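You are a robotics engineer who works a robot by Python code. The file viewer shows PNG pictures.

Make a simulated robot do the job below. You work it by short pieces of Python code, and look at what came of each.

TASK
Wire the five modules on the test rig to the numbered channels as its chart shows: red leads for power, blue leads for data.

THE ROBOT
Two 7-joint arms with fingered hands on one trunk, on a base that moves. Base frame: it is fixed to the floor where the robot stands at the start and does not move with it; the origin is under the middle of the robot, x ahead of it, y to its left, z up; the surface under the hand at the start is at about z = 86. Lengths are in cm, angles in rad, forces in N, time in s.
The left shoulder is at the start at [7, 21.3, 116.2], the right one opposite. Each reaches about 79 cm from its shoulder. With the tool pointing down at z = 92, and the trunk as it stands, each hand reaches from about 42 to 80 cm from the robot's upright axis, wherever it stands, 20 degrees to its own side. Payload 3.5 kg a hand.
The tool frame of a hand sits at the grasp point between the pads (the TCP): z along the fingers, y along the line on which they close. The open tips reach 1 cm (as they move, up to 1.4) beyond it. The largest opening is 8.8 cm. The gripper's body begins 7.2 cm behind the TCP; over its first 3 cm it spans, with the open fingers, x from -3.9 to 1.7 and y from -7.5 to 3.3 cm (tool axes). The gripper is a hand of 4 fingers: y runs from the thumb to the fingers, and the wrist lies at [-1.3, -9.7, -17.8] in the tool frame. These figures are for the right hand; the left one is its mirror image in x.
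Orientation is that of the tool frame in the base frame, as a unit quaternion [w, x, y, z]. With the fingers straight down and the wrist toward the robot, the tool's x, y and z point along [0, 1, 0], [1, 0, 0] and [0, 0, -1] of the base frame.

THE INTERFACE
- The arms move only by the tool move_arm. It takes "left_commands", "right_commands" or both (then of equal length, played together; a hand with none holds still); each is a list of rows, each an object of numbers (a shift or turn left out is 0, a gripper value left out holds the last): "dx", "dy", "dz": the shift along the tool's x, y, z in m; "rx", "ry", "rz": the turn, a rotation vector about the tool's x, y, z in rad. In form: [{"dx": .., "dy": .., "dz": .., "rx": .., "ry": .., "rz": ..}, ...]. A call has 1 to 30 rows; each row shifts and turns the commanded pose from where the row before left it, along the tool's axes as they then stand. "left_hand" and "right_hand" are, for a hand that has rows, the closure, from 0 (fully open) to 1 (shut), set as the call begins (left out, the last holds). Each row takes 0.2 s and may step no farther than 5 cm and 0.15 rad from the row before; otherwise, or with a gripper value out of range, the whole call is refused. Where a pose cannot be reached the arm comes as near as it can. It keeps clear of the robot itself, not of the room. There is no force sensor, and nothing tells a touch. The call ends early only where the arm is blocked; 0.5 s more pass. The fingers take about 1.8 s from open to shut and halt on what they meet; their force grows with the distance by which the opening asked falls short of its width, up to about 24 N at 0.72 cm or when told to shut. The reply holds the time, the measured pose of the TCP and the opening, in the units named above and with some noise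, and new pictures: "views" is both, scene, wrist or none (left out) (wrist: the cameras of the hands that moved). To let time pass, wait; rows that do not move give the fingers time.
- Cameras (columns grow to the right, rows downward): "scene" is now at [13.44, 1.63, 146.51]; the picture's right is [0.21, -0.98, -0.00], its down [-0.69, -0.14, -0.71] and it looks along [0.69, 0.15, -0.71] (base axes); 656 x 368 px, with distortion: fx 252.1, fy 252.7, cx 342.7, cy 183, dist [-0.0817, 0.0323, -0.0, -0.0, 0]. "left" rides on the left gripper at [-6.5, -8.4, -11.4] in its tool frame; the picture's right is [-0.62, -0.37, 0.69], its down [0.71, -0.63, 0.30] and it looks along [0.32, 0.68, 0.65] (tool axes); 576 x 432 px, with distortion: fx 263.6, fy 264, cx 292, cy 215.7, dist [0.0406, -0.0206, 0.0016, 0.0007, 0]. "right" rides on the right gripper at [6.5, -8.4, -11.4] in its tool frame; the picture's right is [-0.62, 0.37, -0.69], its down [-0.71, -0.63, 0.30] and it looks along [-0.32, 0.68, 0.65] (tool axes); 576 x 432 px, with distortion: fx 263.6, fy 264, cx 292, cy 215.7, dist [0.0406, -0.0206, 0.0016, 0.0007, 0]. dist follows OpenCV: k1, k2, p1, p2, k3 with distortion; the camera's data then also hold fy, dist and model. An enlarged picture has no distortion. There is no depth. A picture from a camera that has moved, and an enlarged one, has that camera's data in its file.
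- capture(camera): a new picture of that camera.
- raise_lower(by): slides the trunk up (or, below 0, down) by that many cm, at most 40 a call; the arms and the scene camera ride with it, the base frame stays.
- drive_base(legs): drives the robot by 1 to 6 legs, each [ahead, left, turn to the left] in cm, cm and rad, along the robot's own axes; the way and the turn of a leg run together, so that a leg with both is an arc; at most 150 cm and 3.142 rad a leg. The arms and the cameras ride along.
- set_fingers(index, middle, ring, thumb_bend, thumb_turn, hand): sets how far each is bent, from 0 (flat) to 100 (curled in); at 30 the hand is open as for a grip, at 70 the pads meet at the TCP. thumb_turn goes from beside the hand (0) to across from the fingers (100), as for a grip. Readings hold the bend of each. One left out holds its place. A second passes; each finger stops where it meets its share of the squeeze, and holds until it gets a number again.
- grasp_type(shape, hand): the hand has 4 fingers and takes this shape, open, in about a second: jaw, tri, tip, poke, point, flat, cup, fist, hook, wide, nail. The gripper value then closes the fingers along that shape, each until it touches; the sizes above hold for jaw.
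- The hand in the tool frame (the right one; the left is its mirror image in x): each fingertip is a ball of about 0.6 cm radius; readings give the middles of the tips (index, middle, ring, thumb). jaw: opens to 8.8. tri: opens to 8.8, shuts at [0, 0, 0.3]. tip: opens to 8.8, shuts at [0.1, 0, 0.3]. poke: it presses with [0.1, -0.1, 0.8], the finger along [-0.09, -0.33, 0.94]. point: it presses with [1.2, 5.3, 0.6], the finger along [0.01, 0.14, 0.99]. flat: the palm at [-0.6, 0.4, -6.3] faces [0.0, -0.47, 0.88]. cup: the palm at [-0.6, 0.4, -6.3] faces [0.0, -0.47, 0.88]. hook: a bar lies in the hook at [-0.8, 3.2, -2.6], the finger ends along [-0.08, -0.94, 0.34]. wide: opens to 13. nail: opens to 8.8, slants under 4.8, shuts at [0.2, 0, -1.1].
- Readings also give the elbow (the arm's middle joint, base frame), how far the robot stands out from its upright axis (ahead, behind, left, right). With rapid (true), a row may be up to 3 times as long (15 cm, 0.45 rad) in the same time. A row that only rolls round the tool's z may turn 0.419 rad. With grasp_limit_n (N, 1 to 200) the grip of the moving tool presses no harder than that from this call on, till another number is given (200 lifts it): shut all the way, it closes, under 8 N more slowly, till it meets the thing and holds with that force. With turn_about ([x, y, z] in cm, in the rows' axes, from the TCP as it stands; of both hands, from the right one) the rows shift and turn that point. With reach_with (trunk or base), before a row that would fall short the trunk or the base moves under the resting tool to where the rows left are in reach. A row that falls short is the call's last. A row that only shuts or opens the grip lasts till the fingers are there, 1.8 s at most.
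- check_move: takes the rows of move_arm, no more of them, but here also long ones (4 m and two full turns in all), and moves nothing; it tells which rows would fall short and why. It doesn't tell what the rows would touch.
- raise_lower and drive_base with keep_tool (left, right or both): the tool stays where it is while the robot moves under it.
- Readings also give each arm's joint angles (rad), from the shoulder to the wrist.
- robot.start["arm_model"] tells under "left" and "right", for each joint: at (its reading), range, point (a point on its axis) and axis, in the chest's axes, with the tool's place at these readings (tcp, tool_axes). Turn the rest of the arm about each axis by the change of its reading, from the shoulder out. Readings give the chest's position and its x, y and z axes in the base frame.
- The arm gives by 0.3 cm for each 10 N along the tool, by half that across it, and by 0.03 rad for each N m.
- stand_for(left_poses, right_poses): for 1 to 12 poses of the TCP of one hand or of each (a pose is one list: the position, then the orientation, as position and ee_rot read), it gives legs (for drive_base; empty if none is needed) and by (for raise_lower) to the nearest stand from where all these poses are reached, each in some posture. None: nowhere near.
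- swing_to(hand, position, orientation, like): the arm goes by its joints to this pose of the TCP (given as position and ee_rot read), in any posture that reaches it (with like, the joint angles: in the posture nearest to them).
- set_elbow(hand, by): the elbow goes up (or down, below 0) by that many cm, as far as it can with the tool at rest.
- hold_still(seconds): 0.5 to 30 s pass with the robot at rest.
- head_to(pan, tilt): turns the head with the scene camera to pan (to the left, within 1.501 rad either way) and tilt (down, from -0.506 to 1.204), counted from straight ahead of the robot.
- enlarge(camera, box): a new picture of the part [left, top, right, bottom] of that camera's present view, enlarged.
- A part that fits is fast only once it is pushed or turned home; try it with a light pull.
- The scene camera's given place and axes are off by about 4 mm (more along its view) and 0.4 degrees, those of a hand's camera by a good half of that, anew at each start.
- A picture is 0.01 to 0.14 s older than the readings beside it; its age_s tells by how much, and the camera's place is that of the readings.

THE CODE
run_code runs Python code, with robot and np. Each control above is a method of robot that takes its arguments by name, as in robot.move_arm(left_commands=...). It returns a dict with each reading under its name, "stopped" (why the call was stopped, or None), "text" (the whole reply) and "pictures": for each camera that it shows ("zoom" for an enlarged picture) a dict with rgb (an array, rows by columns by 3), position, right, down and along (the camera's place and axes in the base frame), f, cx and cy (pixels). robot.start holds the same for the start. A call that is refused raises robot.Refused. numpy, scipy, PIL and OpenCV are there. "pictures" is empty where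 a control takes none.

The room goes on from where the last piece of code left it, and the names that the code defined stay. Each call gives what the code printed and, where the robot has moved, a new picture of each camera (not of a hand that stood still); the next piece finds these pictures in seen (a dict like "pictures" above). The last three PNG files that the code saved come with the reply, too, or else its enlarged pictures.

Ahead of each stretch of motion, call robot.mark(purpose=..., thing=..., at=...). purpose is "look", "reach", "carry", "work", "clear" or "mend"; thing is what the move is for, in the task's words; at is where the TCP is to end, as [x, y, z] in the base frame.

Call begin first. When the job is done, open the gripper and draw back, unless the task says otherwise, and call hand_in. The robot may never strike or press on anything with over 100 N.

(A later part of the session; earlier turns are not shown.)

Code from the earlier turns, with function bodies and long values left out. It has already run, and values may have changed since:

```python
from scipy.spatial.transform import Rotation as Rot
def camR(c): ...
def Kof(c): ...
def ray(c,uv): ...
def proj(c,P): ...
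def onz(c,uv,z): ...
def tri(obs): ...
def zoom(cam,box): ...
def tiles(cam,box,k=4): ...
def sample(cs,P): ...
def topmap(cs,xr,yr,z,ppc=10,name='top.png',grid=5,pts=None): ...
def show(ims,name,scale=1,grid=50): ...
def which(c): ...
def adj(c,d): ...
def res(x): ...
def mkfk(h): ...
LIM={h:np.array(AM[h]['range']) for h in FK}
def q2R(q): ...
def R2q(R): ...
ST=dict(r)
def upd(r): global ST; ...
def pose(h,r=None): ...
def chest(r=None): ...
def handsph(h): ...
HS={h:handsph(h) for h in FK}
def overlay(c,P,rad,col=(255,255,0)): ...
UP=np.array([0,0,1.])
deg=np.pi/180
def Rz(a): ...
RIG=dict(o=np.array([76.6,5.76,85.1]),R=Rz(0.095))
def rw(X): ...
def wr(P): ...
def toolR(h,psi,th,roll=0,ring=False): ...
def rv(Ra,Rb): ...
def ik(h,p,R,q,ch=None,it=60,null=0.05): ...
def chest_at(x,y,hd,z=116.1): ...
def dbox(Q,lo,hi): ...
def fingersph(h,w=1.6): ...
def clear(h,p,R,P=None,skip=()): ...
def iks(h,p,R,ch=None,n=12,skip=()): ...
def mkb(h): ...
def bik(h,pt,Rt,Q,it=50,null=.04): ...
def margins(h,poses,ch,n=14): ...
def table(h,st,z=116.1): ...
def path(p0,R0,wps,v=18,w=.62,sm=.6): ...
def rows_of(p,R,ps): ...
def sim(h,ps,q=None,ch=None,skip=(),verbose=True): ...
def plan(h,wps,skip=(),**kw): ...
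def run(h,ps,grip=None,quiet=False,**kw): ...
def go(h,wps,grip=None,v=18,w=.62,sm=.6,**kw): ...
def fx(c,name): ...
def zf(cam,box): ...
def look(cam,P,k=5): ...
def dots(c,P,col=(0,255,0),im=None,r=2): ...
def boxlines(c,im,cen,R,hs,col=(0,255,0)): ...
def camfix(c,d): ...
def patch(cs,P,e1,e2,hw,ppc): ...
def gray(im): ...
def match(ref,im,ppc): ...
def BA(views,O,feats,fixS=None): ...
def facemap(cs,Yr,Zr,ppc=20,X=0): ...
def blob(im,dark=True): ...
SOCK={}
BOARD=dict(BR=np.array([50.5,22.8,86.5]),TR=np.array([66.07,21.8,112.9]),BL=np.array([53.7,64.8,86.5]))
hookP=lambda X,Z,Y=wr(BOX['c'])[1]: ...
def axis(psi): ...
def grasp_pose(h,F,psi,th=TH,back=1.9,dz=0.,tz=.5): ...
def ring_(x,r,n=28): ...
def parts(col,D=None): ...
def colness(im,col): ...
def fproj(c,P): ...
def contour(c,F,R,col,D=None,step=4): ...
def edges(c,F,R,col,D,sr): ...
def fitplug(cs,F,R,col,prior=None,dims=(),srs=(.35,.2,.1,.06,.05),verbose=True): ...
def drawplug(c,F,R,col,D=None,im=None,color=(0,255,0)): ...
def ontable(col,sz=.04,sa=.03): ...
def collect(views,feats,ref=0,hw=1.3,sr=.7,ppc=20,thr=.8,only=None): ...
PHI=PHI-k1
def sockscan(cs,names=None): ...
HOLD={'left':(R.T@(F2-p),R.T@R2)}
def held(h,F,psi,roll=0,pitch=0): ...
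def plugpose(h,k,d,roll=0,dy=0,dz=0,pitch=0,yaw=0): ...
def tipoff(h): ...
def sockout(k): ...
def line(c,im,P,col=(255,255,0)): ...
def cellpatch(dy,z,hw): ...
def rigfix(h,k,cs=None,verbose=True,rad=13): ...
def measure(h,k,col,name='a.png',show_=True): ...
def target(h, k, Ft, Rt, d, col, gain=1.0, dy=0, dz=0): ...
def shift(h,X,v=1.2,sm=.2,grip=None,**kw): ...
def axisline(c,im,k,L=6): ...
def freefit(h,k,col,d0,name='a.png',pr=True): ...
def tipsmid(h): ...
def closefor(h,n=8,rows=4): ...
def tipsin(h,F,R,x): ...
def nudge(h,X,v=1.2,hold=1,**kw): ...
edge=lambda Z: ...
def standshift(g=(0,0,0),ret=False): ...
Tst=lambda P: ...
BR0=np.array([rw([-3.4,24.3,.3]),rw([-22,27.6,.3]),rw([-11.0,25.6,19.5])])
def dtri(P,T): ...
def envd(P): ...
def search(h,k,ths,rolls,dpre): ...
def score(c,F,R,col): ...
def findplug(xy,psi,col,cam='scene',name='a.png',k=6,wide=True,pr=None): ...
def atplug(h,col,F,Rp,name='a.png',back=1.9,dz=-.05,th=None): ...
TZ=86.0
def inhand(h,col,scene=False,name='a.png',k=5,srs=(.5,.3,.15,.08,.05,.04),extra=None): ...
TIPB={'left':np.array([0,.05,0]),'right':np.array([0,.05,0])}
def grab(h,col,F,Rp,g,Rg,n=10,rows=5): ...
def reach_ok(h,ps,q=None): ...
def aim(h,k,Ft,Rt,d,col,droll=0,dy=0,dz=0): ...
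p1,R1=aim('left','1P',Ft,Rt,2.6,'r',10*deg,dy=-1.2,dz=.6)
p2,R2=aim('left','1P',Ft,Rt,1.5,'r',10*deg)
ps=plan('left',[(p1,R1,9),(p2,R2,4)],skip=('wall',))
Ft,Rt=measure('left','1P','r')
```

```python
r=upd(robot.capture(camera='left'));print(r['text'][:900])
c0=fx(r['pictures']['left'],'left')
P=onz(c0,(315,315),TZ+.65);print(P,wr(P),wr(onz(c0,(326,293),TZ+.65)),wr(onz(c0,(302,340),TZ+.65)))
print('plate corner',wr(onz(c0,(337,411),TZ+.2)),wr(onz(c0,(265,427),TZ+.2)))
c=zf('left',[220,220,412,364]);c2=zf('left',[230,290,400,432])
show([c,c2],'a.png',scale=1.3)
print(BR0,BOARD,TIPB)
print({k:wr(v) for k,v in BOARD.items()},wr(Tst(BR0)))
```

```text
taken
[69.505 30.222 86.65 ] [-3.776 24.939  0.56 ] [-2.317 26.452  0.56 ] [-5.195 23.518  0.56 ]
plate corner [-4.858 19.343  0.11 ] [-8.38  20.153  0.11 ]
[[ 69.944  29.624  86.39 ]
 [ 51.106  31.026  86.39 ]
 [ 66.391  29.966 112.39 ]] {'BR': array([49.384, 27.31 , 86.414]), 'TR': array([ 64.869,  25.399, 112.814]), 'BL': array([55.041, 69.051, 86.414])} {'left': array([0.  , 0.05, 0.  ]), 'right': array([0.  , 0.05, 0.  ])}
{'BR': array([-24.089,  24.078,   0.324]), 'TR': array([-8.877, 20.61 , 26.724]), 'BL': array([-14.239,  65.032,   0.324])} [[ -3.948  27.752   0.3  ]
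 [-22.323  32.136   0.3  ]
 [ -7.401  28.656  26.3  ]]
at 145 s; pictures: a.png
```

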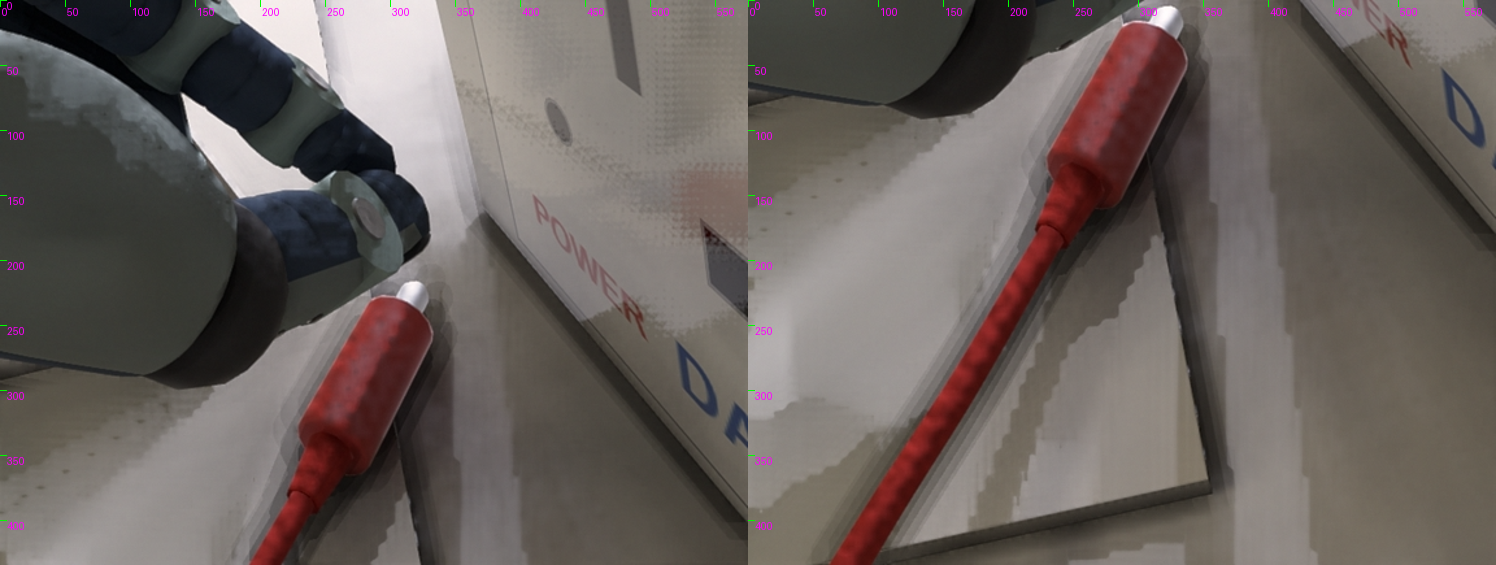

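```python
ap,x=rigfix('left','1P')
c=ap(look('left',[rw([-4,24.6,.8])],4))
best=None
for z in (.65,.85,1.0,1.1):
    a=onz(c0,(320,301),TZ+z);b=onz(c0,(307,332),TZ+z);psi=np.arctan2(*(a-b)[[1,0]])
    F,R,_=fitplug([c],a,Rz(psi),'r',srs=(.4,.25,.15,.08,.05,.04),verbose=False)
    print(z,wr(F),'yaw',np.arctan2(R[1,0],R[0,0])/deg-PHI/deg,'pitch',np.arcsin(R[2,0])/deg,score(c,F,R,'r'))
show([drawplug(c,F,R,'r')],'a.png',scale=1.5)
print('cam',wr(c['position']))
for uv in [(337,411),(319,330),(270,425)]: print(wr(onz(ap(r['pictures']['left']),uv,TZ+.4)))
```

```text
rigfix n 9 shift(rig) [-0.004  0.241  0.218] rot [-0.041  0.152 -0.124] resid [0.02 0.02 0.01 0.   0.01 0.01 0.01 0.02 0.  ]
0.65 [-2.853 26.241  0.612] yaw 41.56859065136069 pitch 4.702427295214437 (np.float64(0.9608838274432134), np.float64(0.10607521697203472))
0.85 [-2.855 26.238  0.614] yaw 41.4509399920403 pitch 4.900378228235718 (np.float64(0.9637627202779846), np.float64(0.1084106172049888))
1.0 [-2.854 26.241  0.611] yaw 41.57053088094011 pitch 4.7222665110993365 (np.float64(0.9610172637831818), np.float64(0.10671809707489553))
1.1 [-2.854 26.233  0.622] yaw 41.339346586769835 pitch 5.1170024345130445 (np.float64(0.9625751285705434), np.float64(0.10816847479259732))
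cam [-5.553 11.721 14.371]
[-4.883 19.584  0.31 ]
[-3.94  24.324  0.31 ]
[-8.151 20.386  0.31 ]
at 145 s; pictures: a.png
```

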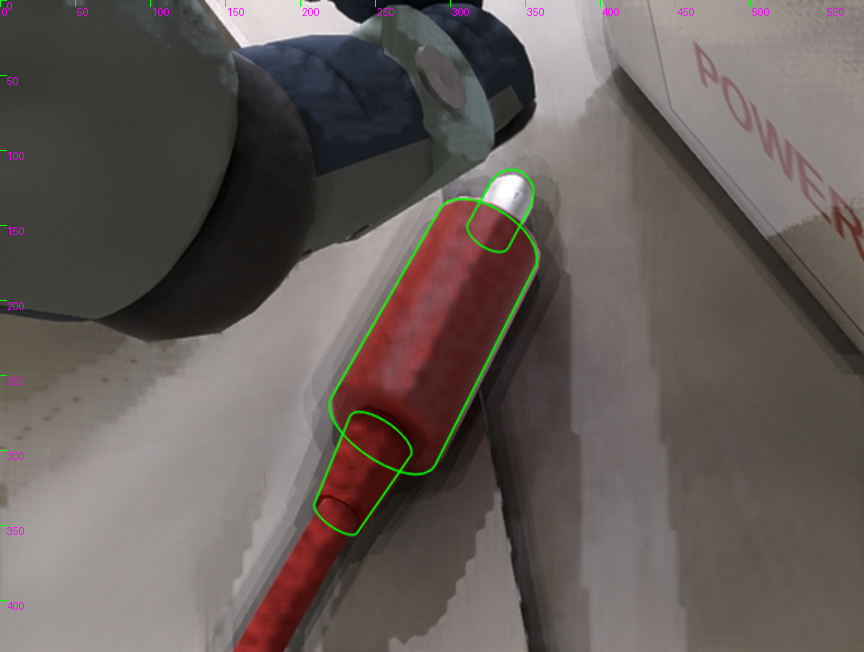

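```python
def pr(F,R):
    m=F-R[:,0]*1.5
    return [(wr(m)[2]-.96)/.05,(R[2,0]+.02)/.04]
F,R,_=fitplug([c],rw([-2.93,25.8,1.0]),Rz(PHI+41*deg),'r',prior=pr,srs=(.3,.15,.08,.05,.04),verbose=False)
psi=np.arctan2(R[1,0],R[0,0]);print(wr(F),(psi-PHI)/deg,np.arcsin(R[2,0])/deg,score(c,F,R,'r'))
show([drawplug(c,F,R,'r')],'a.png',scale=1.2)
FP_,RP_=F,R
def evalp(h,p,R,q0=None,skip=('wall',),ch=None):
    q,e,P=ik(h,p,R,np.array(ST[h+'_joint angles'] if q0 is None else q0),ch,it=40,null=.1)
    return e,float(np.minimum(q-LIM[h][:,0],LIM[h][:,1]-q).min()),clear(h,p,R,P,skip),q
res_=[]
for dl in (0,10,20,30,41):
  for th in (38,45,52,60):
    for ro in (0,10,20):
        Rg=toolR('left',psi-dl*deg,th*deg,ro*deg);G=F-R[:,0]*1.9;g=G-Rg@[0,0,.33]
        e,m,cl,q=evalp('left',g,Rg,skip=('wall','table'))
        f=Rg.T@(F-g);Rp=Rg.T@R;bb=None
        for r2 in (-10,0,10,20,30):
            Rt=RIG['R']@Rot.from_euler('x',r2*deg).as_matrix()@Rp.T;pt=rw(SOCK['1P']+[-1.2,0,0])-Rt@f
            c2=clear('left',pt,Rt,None,('wall',));s=min(v[0] for v in c2.values())
            if bb is None or s>bb[0]: bb=(s,r2)
        res_.append((min(min(v[0] for v in cl.values()),bb[0]),dl,th,ro,round(e,2),round(m,2),cl,bb))
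for o in sorted(res_,key=lambda o:-o[0])[:14]: print(o)
```

```text
[-2.941 25.94   0.852] 45.19557746891822 -0.885688563479775 (np.float64(0.9451821171884517), np.float64(0.08625162127107652))
(0.7, 10, 52, 0, np.float64(0.0), 0.2, {'rig': (1.3, 36), 'board': (2.1, 40), 'box': (0.7, 0)}, (0.7, 30))
(0.6, 30, 38, 10, np.float64(0.0), 0.35, {'rig': (1.3, 36), 'board': (1.4, 41), 'box': (2.5, 0)}, (0.6, 30))
(0.4, 20, 45, 0, np.float64(0.0), 0.33, {'rig': (1.7, 36), 'board': (1.6, 40), 'box': (2.8, 0)}, (0.4, 30))
(0.4, 20, 45, 10, np.float64(0.0), 0.23, {'rig': (0.8, 36), 'board': (1.8, 40), 'box': (0.4, 0)}, (0.7, 30))
(0.2, 20, 38, 0, np.float64(0.0), 0.37, {'rig': (0.2, 36), 'board': (1.5, 41), 'box': (4.6, 0)}, (0.6, 30))
(-0.0, 10, 45, 0, np.float64(0.0), 0.24, {'rig': (-0.0, 36), 'board': (2.0, 40), 'box': (2.9, 0)}, (0.9, 30))
(0.0, 20, 52, 0, np.float64(0.0), 0.28, {'rig': (3.2, 36), 'board': (1.7, 40), 'box': (1.0, 0)}, (0.0, 30))
(0.0, 30, 38, 0, np.float64(0.0), 0.47, {'rig': (1.9, 36), 'board': (0.9, 41), 'box': (5.3, 0)}, (0.0, 30))
(-0.3, 30, 38, 20, np.float64(0.0), 0.24, {'rig': (0.7, 36), 'board': (1.7, 40), 'box': (-0.3, 0)}, (0.9, 30))
(-0.3, 30, 45, 10, np.float64(0.0), 0.31, {'rig': (2.9, 36), 'board': (1.4, 40), 'box': (1.2, 0)}, (-0.3, 30))
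(-0.4, 41, 38, 10, np.float64(0.0), 0.45, {'rig': (3.5, 36), 'board': (0.8, 41), 'box': (3.8, 0)}, (-0.4, 30))
(-0.4, 41, 38, 20, np.float64(0.0), 0.32, {'rig': (3.4, 36), 'board': (1.2, 45), 'box': (1.0, 0)}, (-0.4, 30))
(-0.5, 30, 45, 0, np.float64(0.0), 0.42, {'rig': (3.5, 36), 'board': (1.1, 41), 'box': (3.8, 0)}, (-0.5, 30))
(-0.5, 30, 52, 10, np.float64(0.0), 0.27, {'rig': (3.9, 43), 'board': (1.5, 45), 'box': (0.2, 0)}, (-0.5, 30))
at 145 s; pictures: a.png
```

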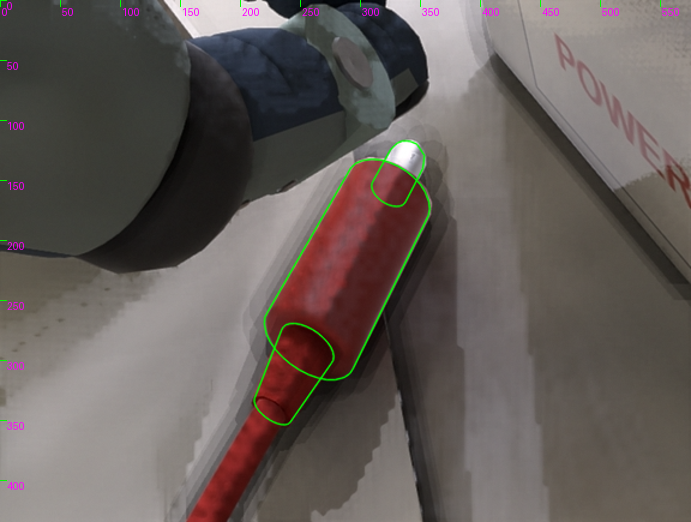

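```python
OPENW={'left':1.6,'right':1.6}
_fs=fingersph
def fingersph(h,w=None): return _fs(h,OPENW[h] if w is None else w)
OPENW['left']=2.8
F,R=FP_,RP_
for yw in (5,10,15,20):
  for th in (38,42):
    for ro in (0,5,10):
        Rg=toolR('left',PHI+yw*deg,th*deg,ro*deg);G=F-R[:,0]*1.65;g=G-Rg@[0,0,.33]
        e,m,cl,q=evalp('left',g,Rg,skip=('wall','table'))
        print(yw,th,ro,round(e,2),round(m,2),cl)
print(fingersph('left'),len(HS['left']),wr(G))
```

```text
5 38 0 0.0 0.58 {'rig': (3.4, 36), 'board': (-0.4, 41), 'box': (6.7, 0)}
5 38 5 0.0 0.51 {'rig': (3.3, 36), 'board': (-0.2, 41), 'box': (5.2, 0)}
5 38 10 0.0 0.44 {'rig': (3.2, 36), 'board': (0.1, 41), 'box': (3.8, 0)}
5 42 0 0.0 0.55 {'rig': (3.9, 43), 'board': (-0.3, 41), 'box': (6.1, 0)}
5 42 5 0.0 0.48 {'rig': (3.9, 43), 'board': (-0.1, 41), 'box': (4.7, 0)}
5 42 10 0.0 0.42 {'rig': (3.9, 43), 'board': (0.1, 41), 'box': (3.3, 0)}
10 38 0 0.0 0.52 {'rig': (2.5, 36), 'board': (-0.1, 41), 'box': (6.0, 0)}
10 38 5 0.0 0.46 {'rig': (2.3, 36), 'board': (0.1, 41), 'box': (4.6, 0)}
10 38 10 0.0 0.4 {'rig': (2.1, 36), 'board': (0.4, 41), 'box': (3.1, 0)}
10 42 0 0.0 0.5 {'rig': (3.5, 36), 'board': (-0.0, 41), 'box': (5.3, 0)}
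10 42 5 0.0 0.44 {'rig': (3.3, 36), 'board': (0.2, 41), 'box': (3.9, 0)}
10 42 10 0.0 0.38 {'rig': (3.1, 36), 'board': (0.4, 41), 'box': (2.5, 0)}
15 38 0 0.0 0.47 {'rig': (1.7, 36), 'board': (0.2, 41), 'box': (5.4, 0)}
15 38 5 0.0 0.41 {'rig': (1.4, 36), 'board': (0.4, 41), 'box': (4.0, 0)}
15 38 10 0.0 0.35 {'rig': (1.1, 36), 'board': (0.6, 41), 'box': (2.6, 0)}
15 42 0 0.0 0.45 {'rig': (2.7, 36), 'board': (0.3, 41), 'box': (4.6, 0)}
15 42 5 0.0 0.39 {'rig': (2.4, 36), 'board': (0.5, 41), 'box': (3.3, 0)}
15 42 10 0.0 0.34 {'rig': (2.1, 36), 'board': (0.7, 40), 'box': (1.9, 0)}
20 38 0 0.0 0.42 {'rig': (0.9, 36), 'board': (0.5, 41), 'box': (5.0, 0)}
20 38 5 0.0 0.37 {'rig': (0.5, 36), 'board': (0.7, 41), 'box': (3.7, 0)}
20 38 10 0.0 0.31 {'rig': (0.1, 36), 'board': (0.8, 40), 'box': (2.4, 0)}
20 42 0 0.0 0.4 {'rig': (1.8, 36), 'board': (0.6, 41), 'box': (4.1, 0)}
20 42 5 0.0 0.35 {'rig': (1.4, 36), 'board': (0.8, 40), 'box': (2.8, 0)}
20 42 10 0.0 0.29 {'rig': (1.0, 36), 'board': (0.9, 40), 'box': (1.4, 0)}
[[-0.    2.5  -1.2   0.75]
 [-0.    3.4  -3.    0.75]
 [-0.    2.3  -5.    0.8 ]
 [-0.   -2.8  -1.    0.8 ]
 [-0.   -3.6  -3.    1.  ]
 [ 0.85  2.4  -1.8   0.75]
 [ 2.2   2.4  -2.2   0.75]
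 [ 0.85  0.8  -2.4   0.7 ]
 [ 2.15  0.7  -2.9   0.7 ]] 40 [-4.104 24.77   0.878]
at 145 s; pictures: none, as the robot has not moved
```

```python
Ccam=c0['position']
def unfix(P,x,C): return C+Rot.from_rotvec(x[3:]).as_matrix().T@(P-C-x[:3])
G=F-R[:,0]*1.65;G[2]=rw([0,0,.85])[2];Gm=unfix(G,x,Ccam)
Rg=toolR('left',PHI+15*deg,41*deg,7*deg);g=Gm-Rg@[0,0,.33]
ps=plan('left',[(g+UP*2.4+RIG['R']@[-.2,-.5,0],Rg,4),(g+UP*1.3+RIG['R']@[0,-.1,0],Rg,2)],skip=('wall',))
robot.mark(purpose='mend',thing='dropped red plug',at=[float(v) for v in g])
r=run('left',ps,grip=.68)
ap,x=rigfix('left','1P');c=ap(look('left',[rw([-4,24.6,1.2])],4))
F2,R2,_=fitplug([c],F,R,'r',prior=pr,srs=(.3,.15,.08,.05,.04),verbose=False)
print(wr(F2),np.arctan2(R2[1,0],R2[0,0])/deg-PHI/deg,score(c,F2,R2,'r'));tipsin('left',F2,R2,x)
show([drawplug(c,F2,R2,'r')],'a.png',scale=1.4)
```

```text
sim rows 9 err 0.00 margin 0.31 q [ 1.67  0.05  0.07  1.25  1.08 -0.07  2.  ] elbow [ 48.  12. 122.] {'rig': (2.0, 36, 6), 'board': (0.9, 41, 6), 'table': (1.8, 43, 7), 'box': (3.4, 0, 0)}
check: every row is in reach
left fingertips at the last pose, as now bent (base frame): [[69.2, 30.0, 88.2], [66.1, 27.7, 91.1], [64.8, 27.1, 90.7], [69.5, 29.0, 88.1]]
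t 146.5 left [69.16 29.58 88.35] err [ 0.11 -0.01  0.07] [ 0.2 -0.3 -0. ] open 2.65 q [ 1.68  0.07  0.1   1.26  1.1  -0.04  1.99] chest z 122.17
 rigfix n 6 shift(rig) [-0.031  0.01   0.08 ] rot [ 0.074  0.246 -0.002] resid [0.01 0.01 0.   0.   0.   0.04]
[-2.963 25.93   0.866] 45.800675032355045 (np.float64(0.6903801231684009), np.float64(0.0))
 tips in plug frame [[-0.88, 1.43, 1.45], [-2.98, -2.11, 1.04]]
at 147 s; pictures: scene, left, a.png
```

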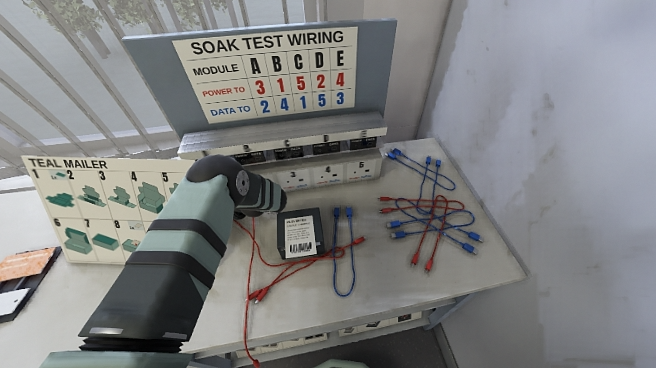

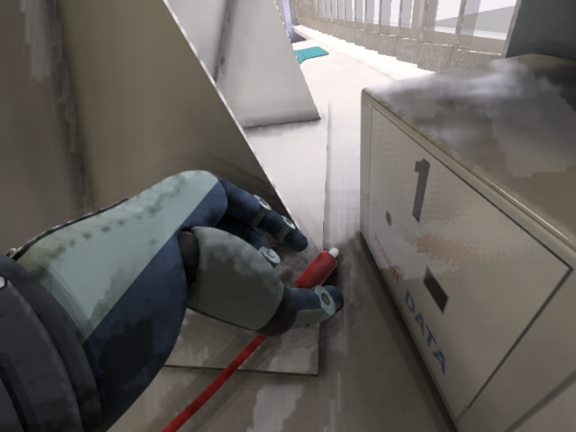

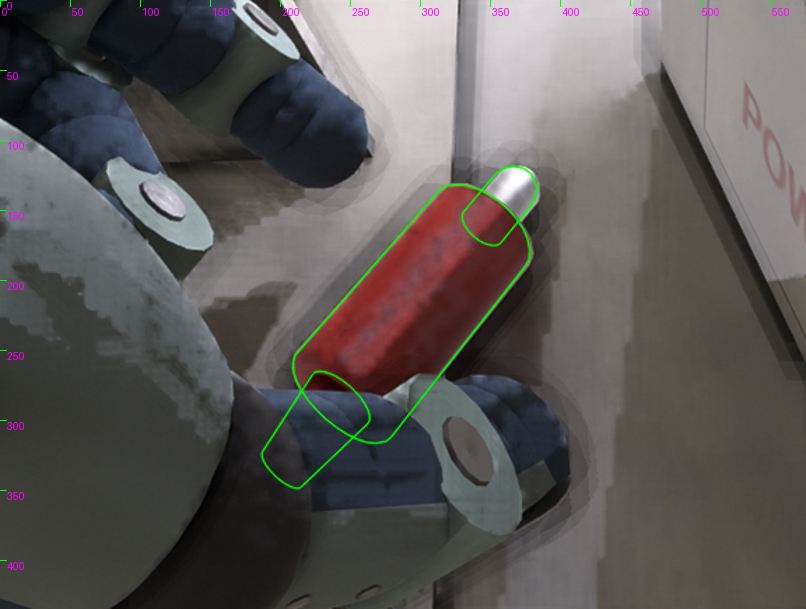

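```python
p,Rt=pose('left');g=p+R2@np.array([.3,.17,0])-UP*1.25
robot.mark(purpose='mend',thing='dropped red plug',at=[float(v) for v in g])
run('left',path(p,Rt,[(g,Rt)],v=2.5,sm=.2))
r=closefor('left',12,8)
ap,x=rigfix('left','1P');c=ap(look('left',[rw([-4,24.6,1.2])],4))
best=max(((np.subtract(*score(c,G+axis(PHI+a*deg)*u+axis(PHI+a*deg+np.pi/2)*v,Rz(PHI+a*deg),'r')),a,u,v) for a in range(10,50,5) for u in (1.3,1.6,1.9) for v in (-.4,-.2,0,.2)))
_,a,u,v=best
F3,R3,_=fitplug([c],G+axis(PHI+a*deg)*u+axis(PHI+a*deg+np.pi/2)*v,Rz(PHI+a*deg),'r',prior=pr,srs=(.3,.15,.08,.05,.04),verbose=False)
print(wr(F3),np.arctan2(R3[1,0],R3[0,0])/deg-PHI/deg,np.arcsin(R3[2,0])/deg,score(c,F3,R3,'r'));tipsin('left',F3,R3,x)
show([drawplug(c,F3,R3,'r'),c['rgb']],'a.png',scale=1.3)
```

```text
t 147.8 left [69.15 29.75 87.13] err [-0.06 -0.17  0.04] [ 0.2 -0.1  0.1] open 2.86 q [ 1.64  0.07  0.1   1.22  1.09 -0.04  1.98] chest z 122.18
t 151.1 open 0.92 [-0.04  0.77  0.28 -0.13 -1.27  0.24]
 rigfix n 6 shift(rig) [-0.132  0.257  0.074] rot [0.003 0.019 0.056] resid [0.03 0.01 0.   0.   0.   0.  ]
[-2.598 25.258  0.829] 25.20246418883943 -3.119609391997146 (np.float64(0.5898951297547103), np.float64(0.0016163793103448276))
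 tips in plug frame [[-1.29, 1.1, 0.09], [-1.61, -0.91, -0.08]]
at 151 s; pictures: scene, left, a.png
```

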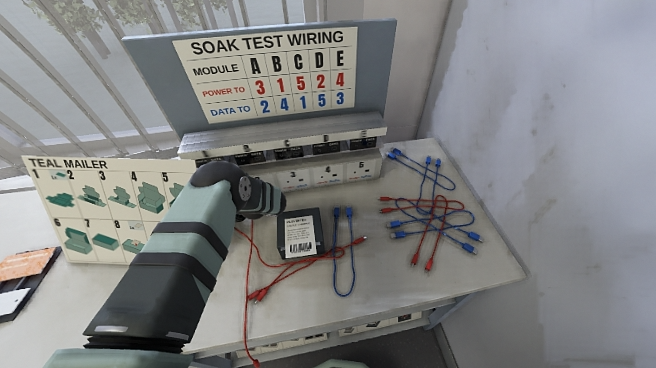

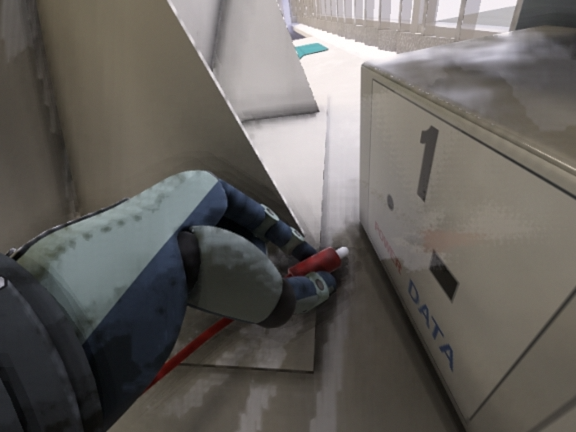

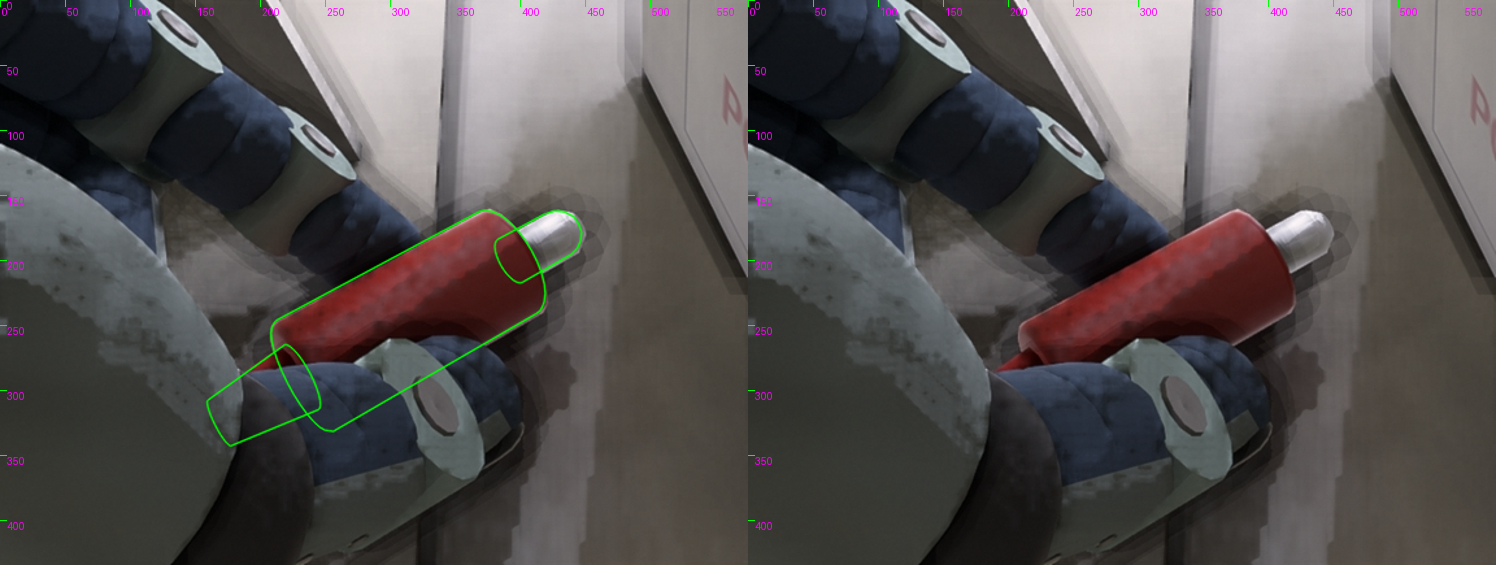

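```python
OPENW['left']=1.0
p,Rt=pose('left');Fm=unfix(F3,x,c['position']-x[:3]);HOLD['left']=(Rt.T@(Fm-p),Rt.T@R3);print(HOLD['left'][0],HOLD['left'][1][:,0])
inhand('left','r')
for ro in (5,10,15,20,25):
    o=[]
    for d in (1.6,0):
        p_,R_=plugpose('left','1P',d,ro*deg);e,m,cl,q=evalp('left',p_,R_)
        o.append((d,round(e,2),round(m,2),cl))
    print(ro,o)
```

```text
[-1.108 -0.103  1.298] [-0.688  0.173  0.704]
 in tool [-1.047  0.006  1.489] [-0.706  0.15   0.692] was [-1.108 -0.103  1.298] [-0.688  0.173  0.704] tips [-0.04  0.77  0.28 -0.13 -1.27  0.24] score [0.61 0.  ]
5 [(1.6, np.float64(0.0), 0.5, {'rig': (3.2, 40), 'board': (0.4, 46), 'table': (4.9, 43), 'box': (7.5, 0)}), (0, np.float64(0.0), 0.51, {'rig': (1.6, 40), 'board': (0.2, 46), 'table': (4.9, 43), 'box': (7.6, 0)})]
10 [(1.6, np.float64(0.0), 0.45, {'rig': (3.2, 40), 'board': (0.5, 46), 'table': (4.8, 43), 'box': (6.3, 0)}), (0, np.float64(0.0), 0.46, {'rig': (1.6, 40), 'board': (0.3, 46), 'table': (4.8, 43), 'box': (6.3, 0)})]
15 [(1.6, np.float64(0.0), 0.39, {'rig': (3.2, 40), 'board': (0.7, 46), 'table': (4.6, 43), 'box': (5.0, 49)}), (0, np.float64(0.0), 0.41, {'rig': (1.6, 40), 'board': (0.4, 46), 'table': (4.6, 43), 'box': (5.1, 49)})]
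20 [(1.6, np.float64(0.0), 0.33, {'rig': (3.2, 40), 'board': (0.8, 46), 'table': (4.4, 43), 'box': (3.3, 49)}), (0, np.float64(0.0), 0.36, {'rig': (1.6, 40), 'board': (0.6, 46), 'table': (4.4, 43), 'box': (3.4, 49)})]
25 [(1.6, np.float64(0.0), 0.28, {'rig': (3.2, 40), 'board': (0.9, 46), 'table': (4.3, 43), 'box': (1.5, 49)}), (0, np.float64(0.0), 0.32, {'rig': (1.6, 40), 'board': (0.7, 46), 'table': (4.3, 43), 'box': (1.6, 49)})]
at 151 s; pictures: a.png
```

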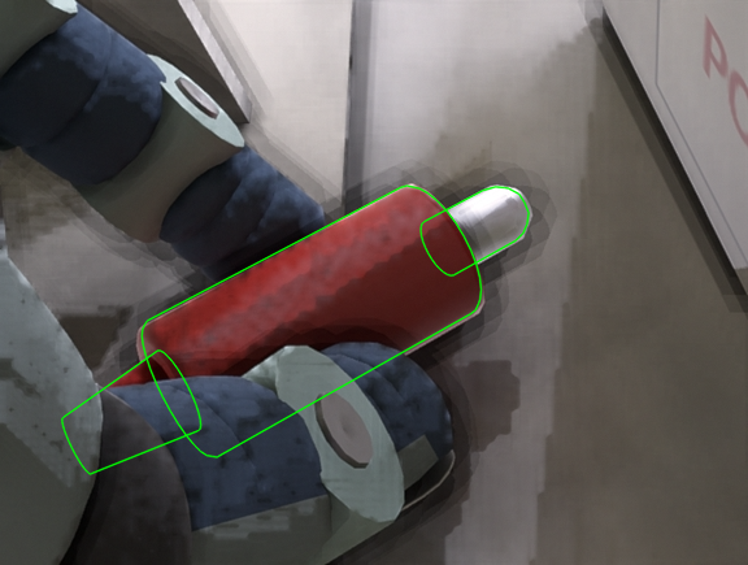

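```python
p2,R2=plugpose('left','1P',1.6,17*deg,dy=-.2,dz=-.1,yaw=3*deg);p,Rt=pose('left')
ps=plan('left',[(p+UP*1.2,Rt,4),(p2,R2,5)],skip=('wall',),sm=.4)
robot.mark(purpose='carry',thing='red lead plug to channel 1 power',at=[float(v) for v in p2])
r=run('left',ps,grip=1.0,grasp_limit_n=5)
Ft,Rt=measure('left','1P','r')
```

```text
sim rows 8 err 0.00 margin 0.34 q [ 1.69 -0.03 -0.04  1.45  1.12  0.25  1.91] elbow [ 47.  10. 123.] {'rig': (1.9, 36, 0), 'board': (1.1, 45, 3), 'table': (0.8, 43, 0), 'box': (2.9, 0, 0)}
check: every row is in reach
left fingertips at the last pose, as now bent (base frame): [[70.2, 30.0, 91.5], [66.2, 27.7, 94.3], [64.8, 27.9, 93.8], [70.2, 28.1, 90.7]]
t 153.1 left [70.   29.23 91.23] err [-0.01 -0.01 -0.17] [ 0.2  0.2 -0.3] open 1.12 q [ 1.7  -0.04 -0.06  1.47  1.11  0.24  1.92] chest z 122.22
 rigfix n 10 shift(rig) [0.074 0.094 0.197] rot [-0.059  0.14  -0.01 ] resid [0.01 0.02 0.01 0.   0.01 0.01 0.01 0.   0.04 0.  ]
 in tool [-1.019  0.138  1.094] [-0.722  0.189  0.666] was [-1.047  0.006  1.489] [-0.706  0.15   0.692] tips [-0.13  0.9   0.36 -0.21 -1.34  0.27] score [0.57 0.  ]
 front [-1.833 -0.082  0.21 ] tip [-0.866 -0.005  0.247] yaw 4.5 pitch 2.1 roll 16.7 tips [[-0.99, 0.97, 0.05], [-1.41, -1.23, -0.09]]
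at 153 s; pictures: scene, left, a.png
```

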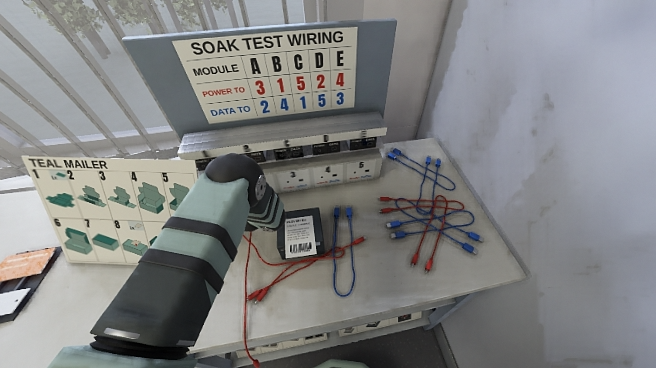

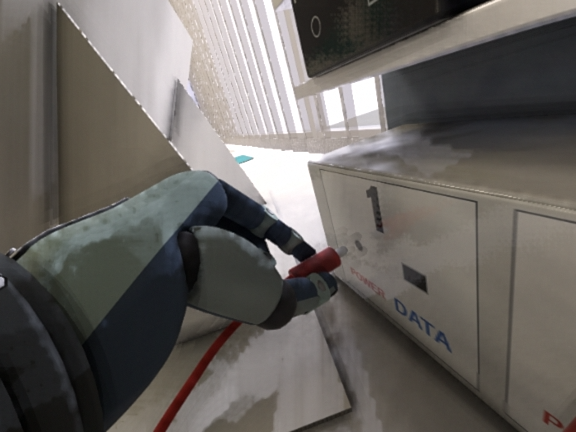

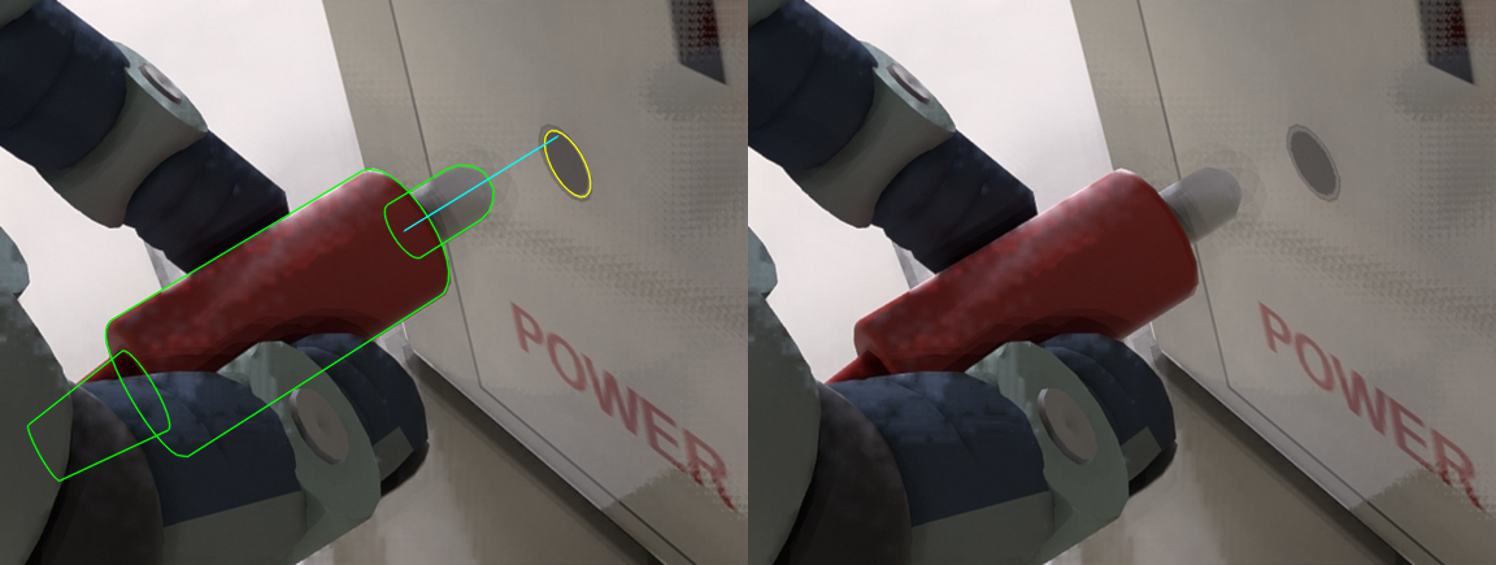

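```python
p1,R1=aim('left','1P',Ft,Rt,1.3,'r');p2,R2=aim('left','1P',Ft,Rt,.8,'r')
print(clear('left',p2,R2,None,('wall',)))
robot.mark(purpose='work',thing='red lead plug into channel 1 power',at=[float(v) for v in p2])
p,Rc=pose('left');run('left',path(p,Rc,[(p1,R1,1.5),(p2,R2,1.2)],sm=.3))
Ft,Rt=measure('left','1P','r')
```

```text
{'rig': (2.1, 40), 'board': (0.5, 46), 'table': (4.2, 43), 'box': (4.9, 0)}
t 154.5 left [70.91 29.67 91.17] err [-0.1   0.14  0.09] [-0.  -0.1  0.1] open 1.15 q [ 1.72 -0.02 -0.09  1.49  1.02  0.31  1.85] chest z 122.22
 rigfix n 10 shift(rig) [-0.065  0.11   0.035] rot [-0.09   0.277  0.007] resid [0.01 0.12 0.03 0.01 0.01 0.01 0.01 0.01 0.01 0.01]
 in tool [-1.18   0.157  1.255] [-0.7    0.214  0.682] was [-1.019  0.138  1.094] [-0.722  0.189  0.666] tips [-0.13  0.9   0.36 -0.21 -1.34  0.27] score [0.59 0.  ]
 front [-0.827  0.139 -0.102] tip [ 0.142  0.172 -0.117] yaw 1.9 pitch -0.9 roll 16.9 tips [[-1.19, 1.02, 0.04], [-1.67, -1.16, -0.12]]
at 155 s; pictures: scene, left, a.png
```

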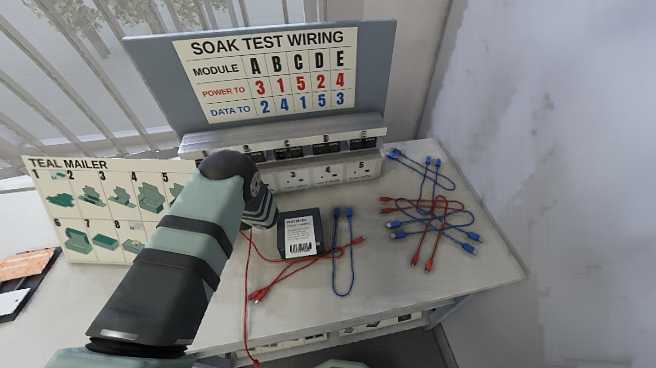

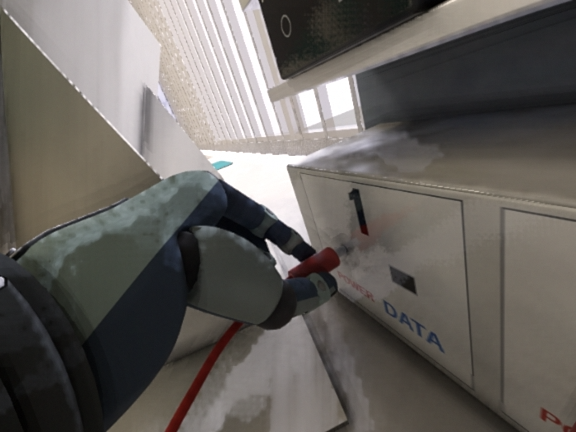

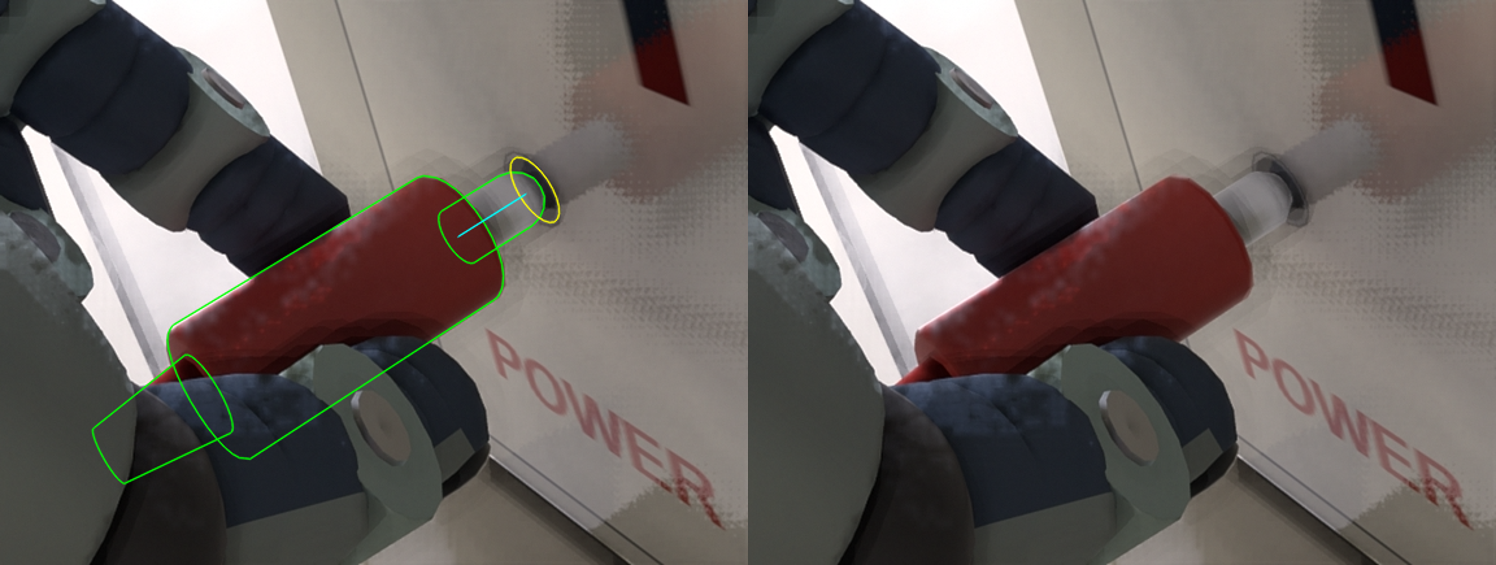

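```python
nudge('left',[.45,-.08,0],v=1.2,hold=0,grip=1.0,grasp_limit_n=9)
nudge('left',[.95,-.15,0],v=1.2,hold=1,grip=1.0,grasp_limit_n=18)
F,R,x=freefit('left','1P','r',.2);o=tipsin('left',F,R,x)
```

```text
t 155.6 left [71.29 29.61 91.16] err [-0.08 -0.03 -0.01] [ 0.   0.1 -0.2] open 0.93 q [ 1.71 -0.02 -0.09  1.47  1.02  0.3   1.83] chest z 122.15
t 157.4 left [71.92 29.71 91.26] err [-0.33  0.15  0.1 ] [-0.1  0.2 -0.1] open 0.86 q [ 1.7  -0.02 -0.1   1.42  1.    0.28  1.8 ] chest z 122.24
 rigfix n 6 shift(rig) [-0.054  0.173  0.157] rot [-0.088  0.18  -0.19 ] resid [0.01 0.01 0.   0.   0.   0.  ]
 plug front [-0.028  0.026  0.005] yaw -20.8 pitch 14.6 roll 2.9
 tips rel socket [[-1.042  1.05   0.497]
 [-1.408 -0.827 -0.17 ]]
 tips in plug frame [[-1.14, 0.64, 0.78], [-1.0, -1.28, 0.15]]
at 157 s; pictures: scene, left, a.png
```

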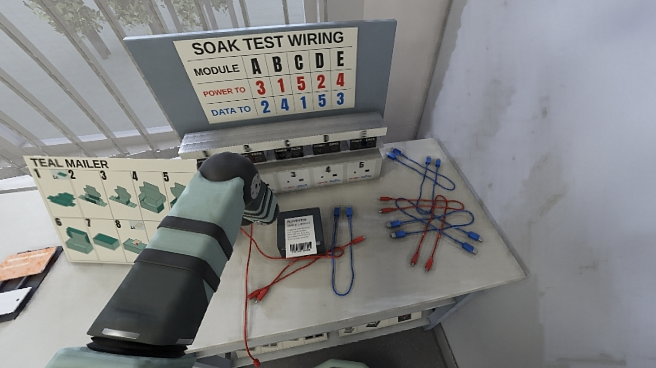

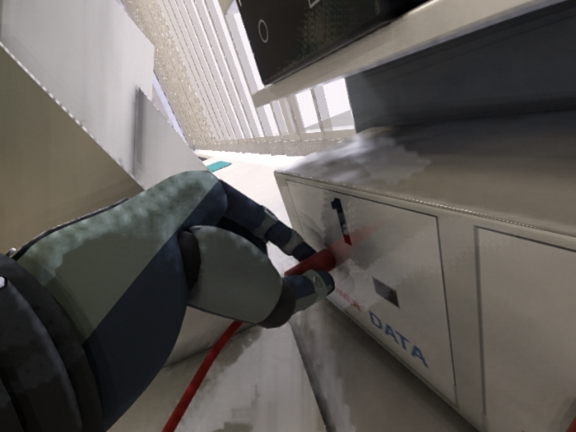

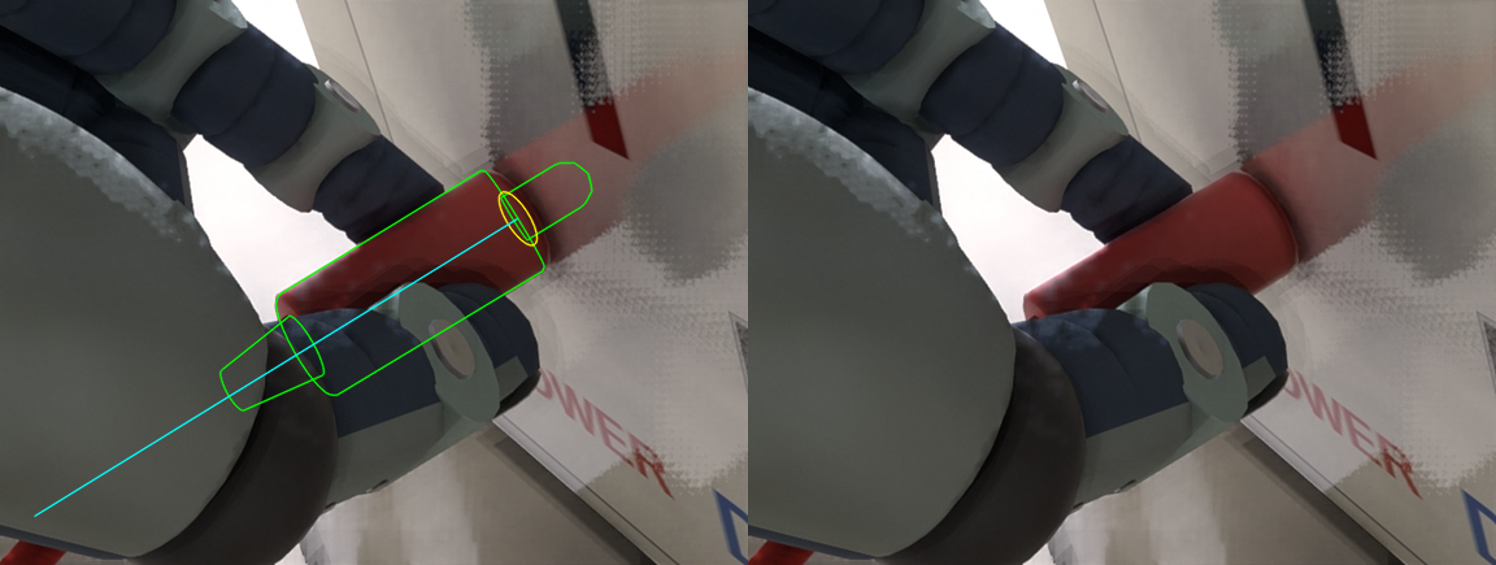

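```python
def gap(h,k,col,d0=.1,name='a.png',kz=5):
    ap,x=rigfix(h,k,verbose=False);c=ap(look(h,[rw(SOCK[k]+[-1.2,0,0])],kz))
    def prior(F,R):
        a=RIG['R'].T@R[:,0];e=wr(F)-SOCK[k];m=e-a*e[0]/a[0]
        return np.r_[m[1:]/.03,a[1:]/.012,[(RIG['R'].T@R)[2,1]/.02] if col=='b' else []]
    best=None
    for d in (d0,d0+.4):
        F,R,_=fitplug([c],rw(SOCK[k]+[-d,0,0]),RIG['R'],col,prior=prior,srs=(.3,.15,.08,.05,.04),verbose=False)
        print(' gap %.2f'%-(wr(F)-SOCK[k])[0],(wr(F)-SOCK[k])[1:].round(2),end='')
        if best is None: best=(F,R)
    F,R=best;p,Rt=pose(h);print(' tips rel socket',(wr(np.array(ST[h+'_fingertips'])[[0,3]]@Rt.T+p+x[:3])-SOCK[k]).round(2).tolist())
    im=drawplug(c,F,R,col);line(c,im,sockout(k));show([im,c['rgb']],name,scale=1.3,grid=0);return F,R,x
gap('left','1P','r',0,name='b.png')
robot.mark(purpose='work',thing='light pull on the red plug in channel 1 power',at=[float(v) for v in pose('left')[0]-RIG['R'][:,0]*.3])
nudge('left',[-.75,.12,0],v=1.5,hold=0,grip=1.0,grasp_limit_n=10)
F,R,x=gap('left','1P','r',0)
```

```text
gap 0.02 [ 0.03 -0.  ] gap 0.07 [0.02 0.  ] tips rel socket [[-1.04, 1.05, 0.5], [-1.41, -0.83, -0.17]]
t 158.3 left [71.72 29.53 91.09] err [ 0.56 -0.22 -0.17] [ 0.  -0.4  0.2] open 0.78 q [ 1.71 -0.02 -0.09  1.45  1.01  0.3   1.82] chest z 122.2
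 gap -0.05 [0.02 0.  ] gap 0.03 [0.02 0.01] tips rel socket [[-0.96, 0.76, 0.2], [-1.49, -1.15, -0.48]]
at 158 s; pictures: scene, b.png, a.png
```

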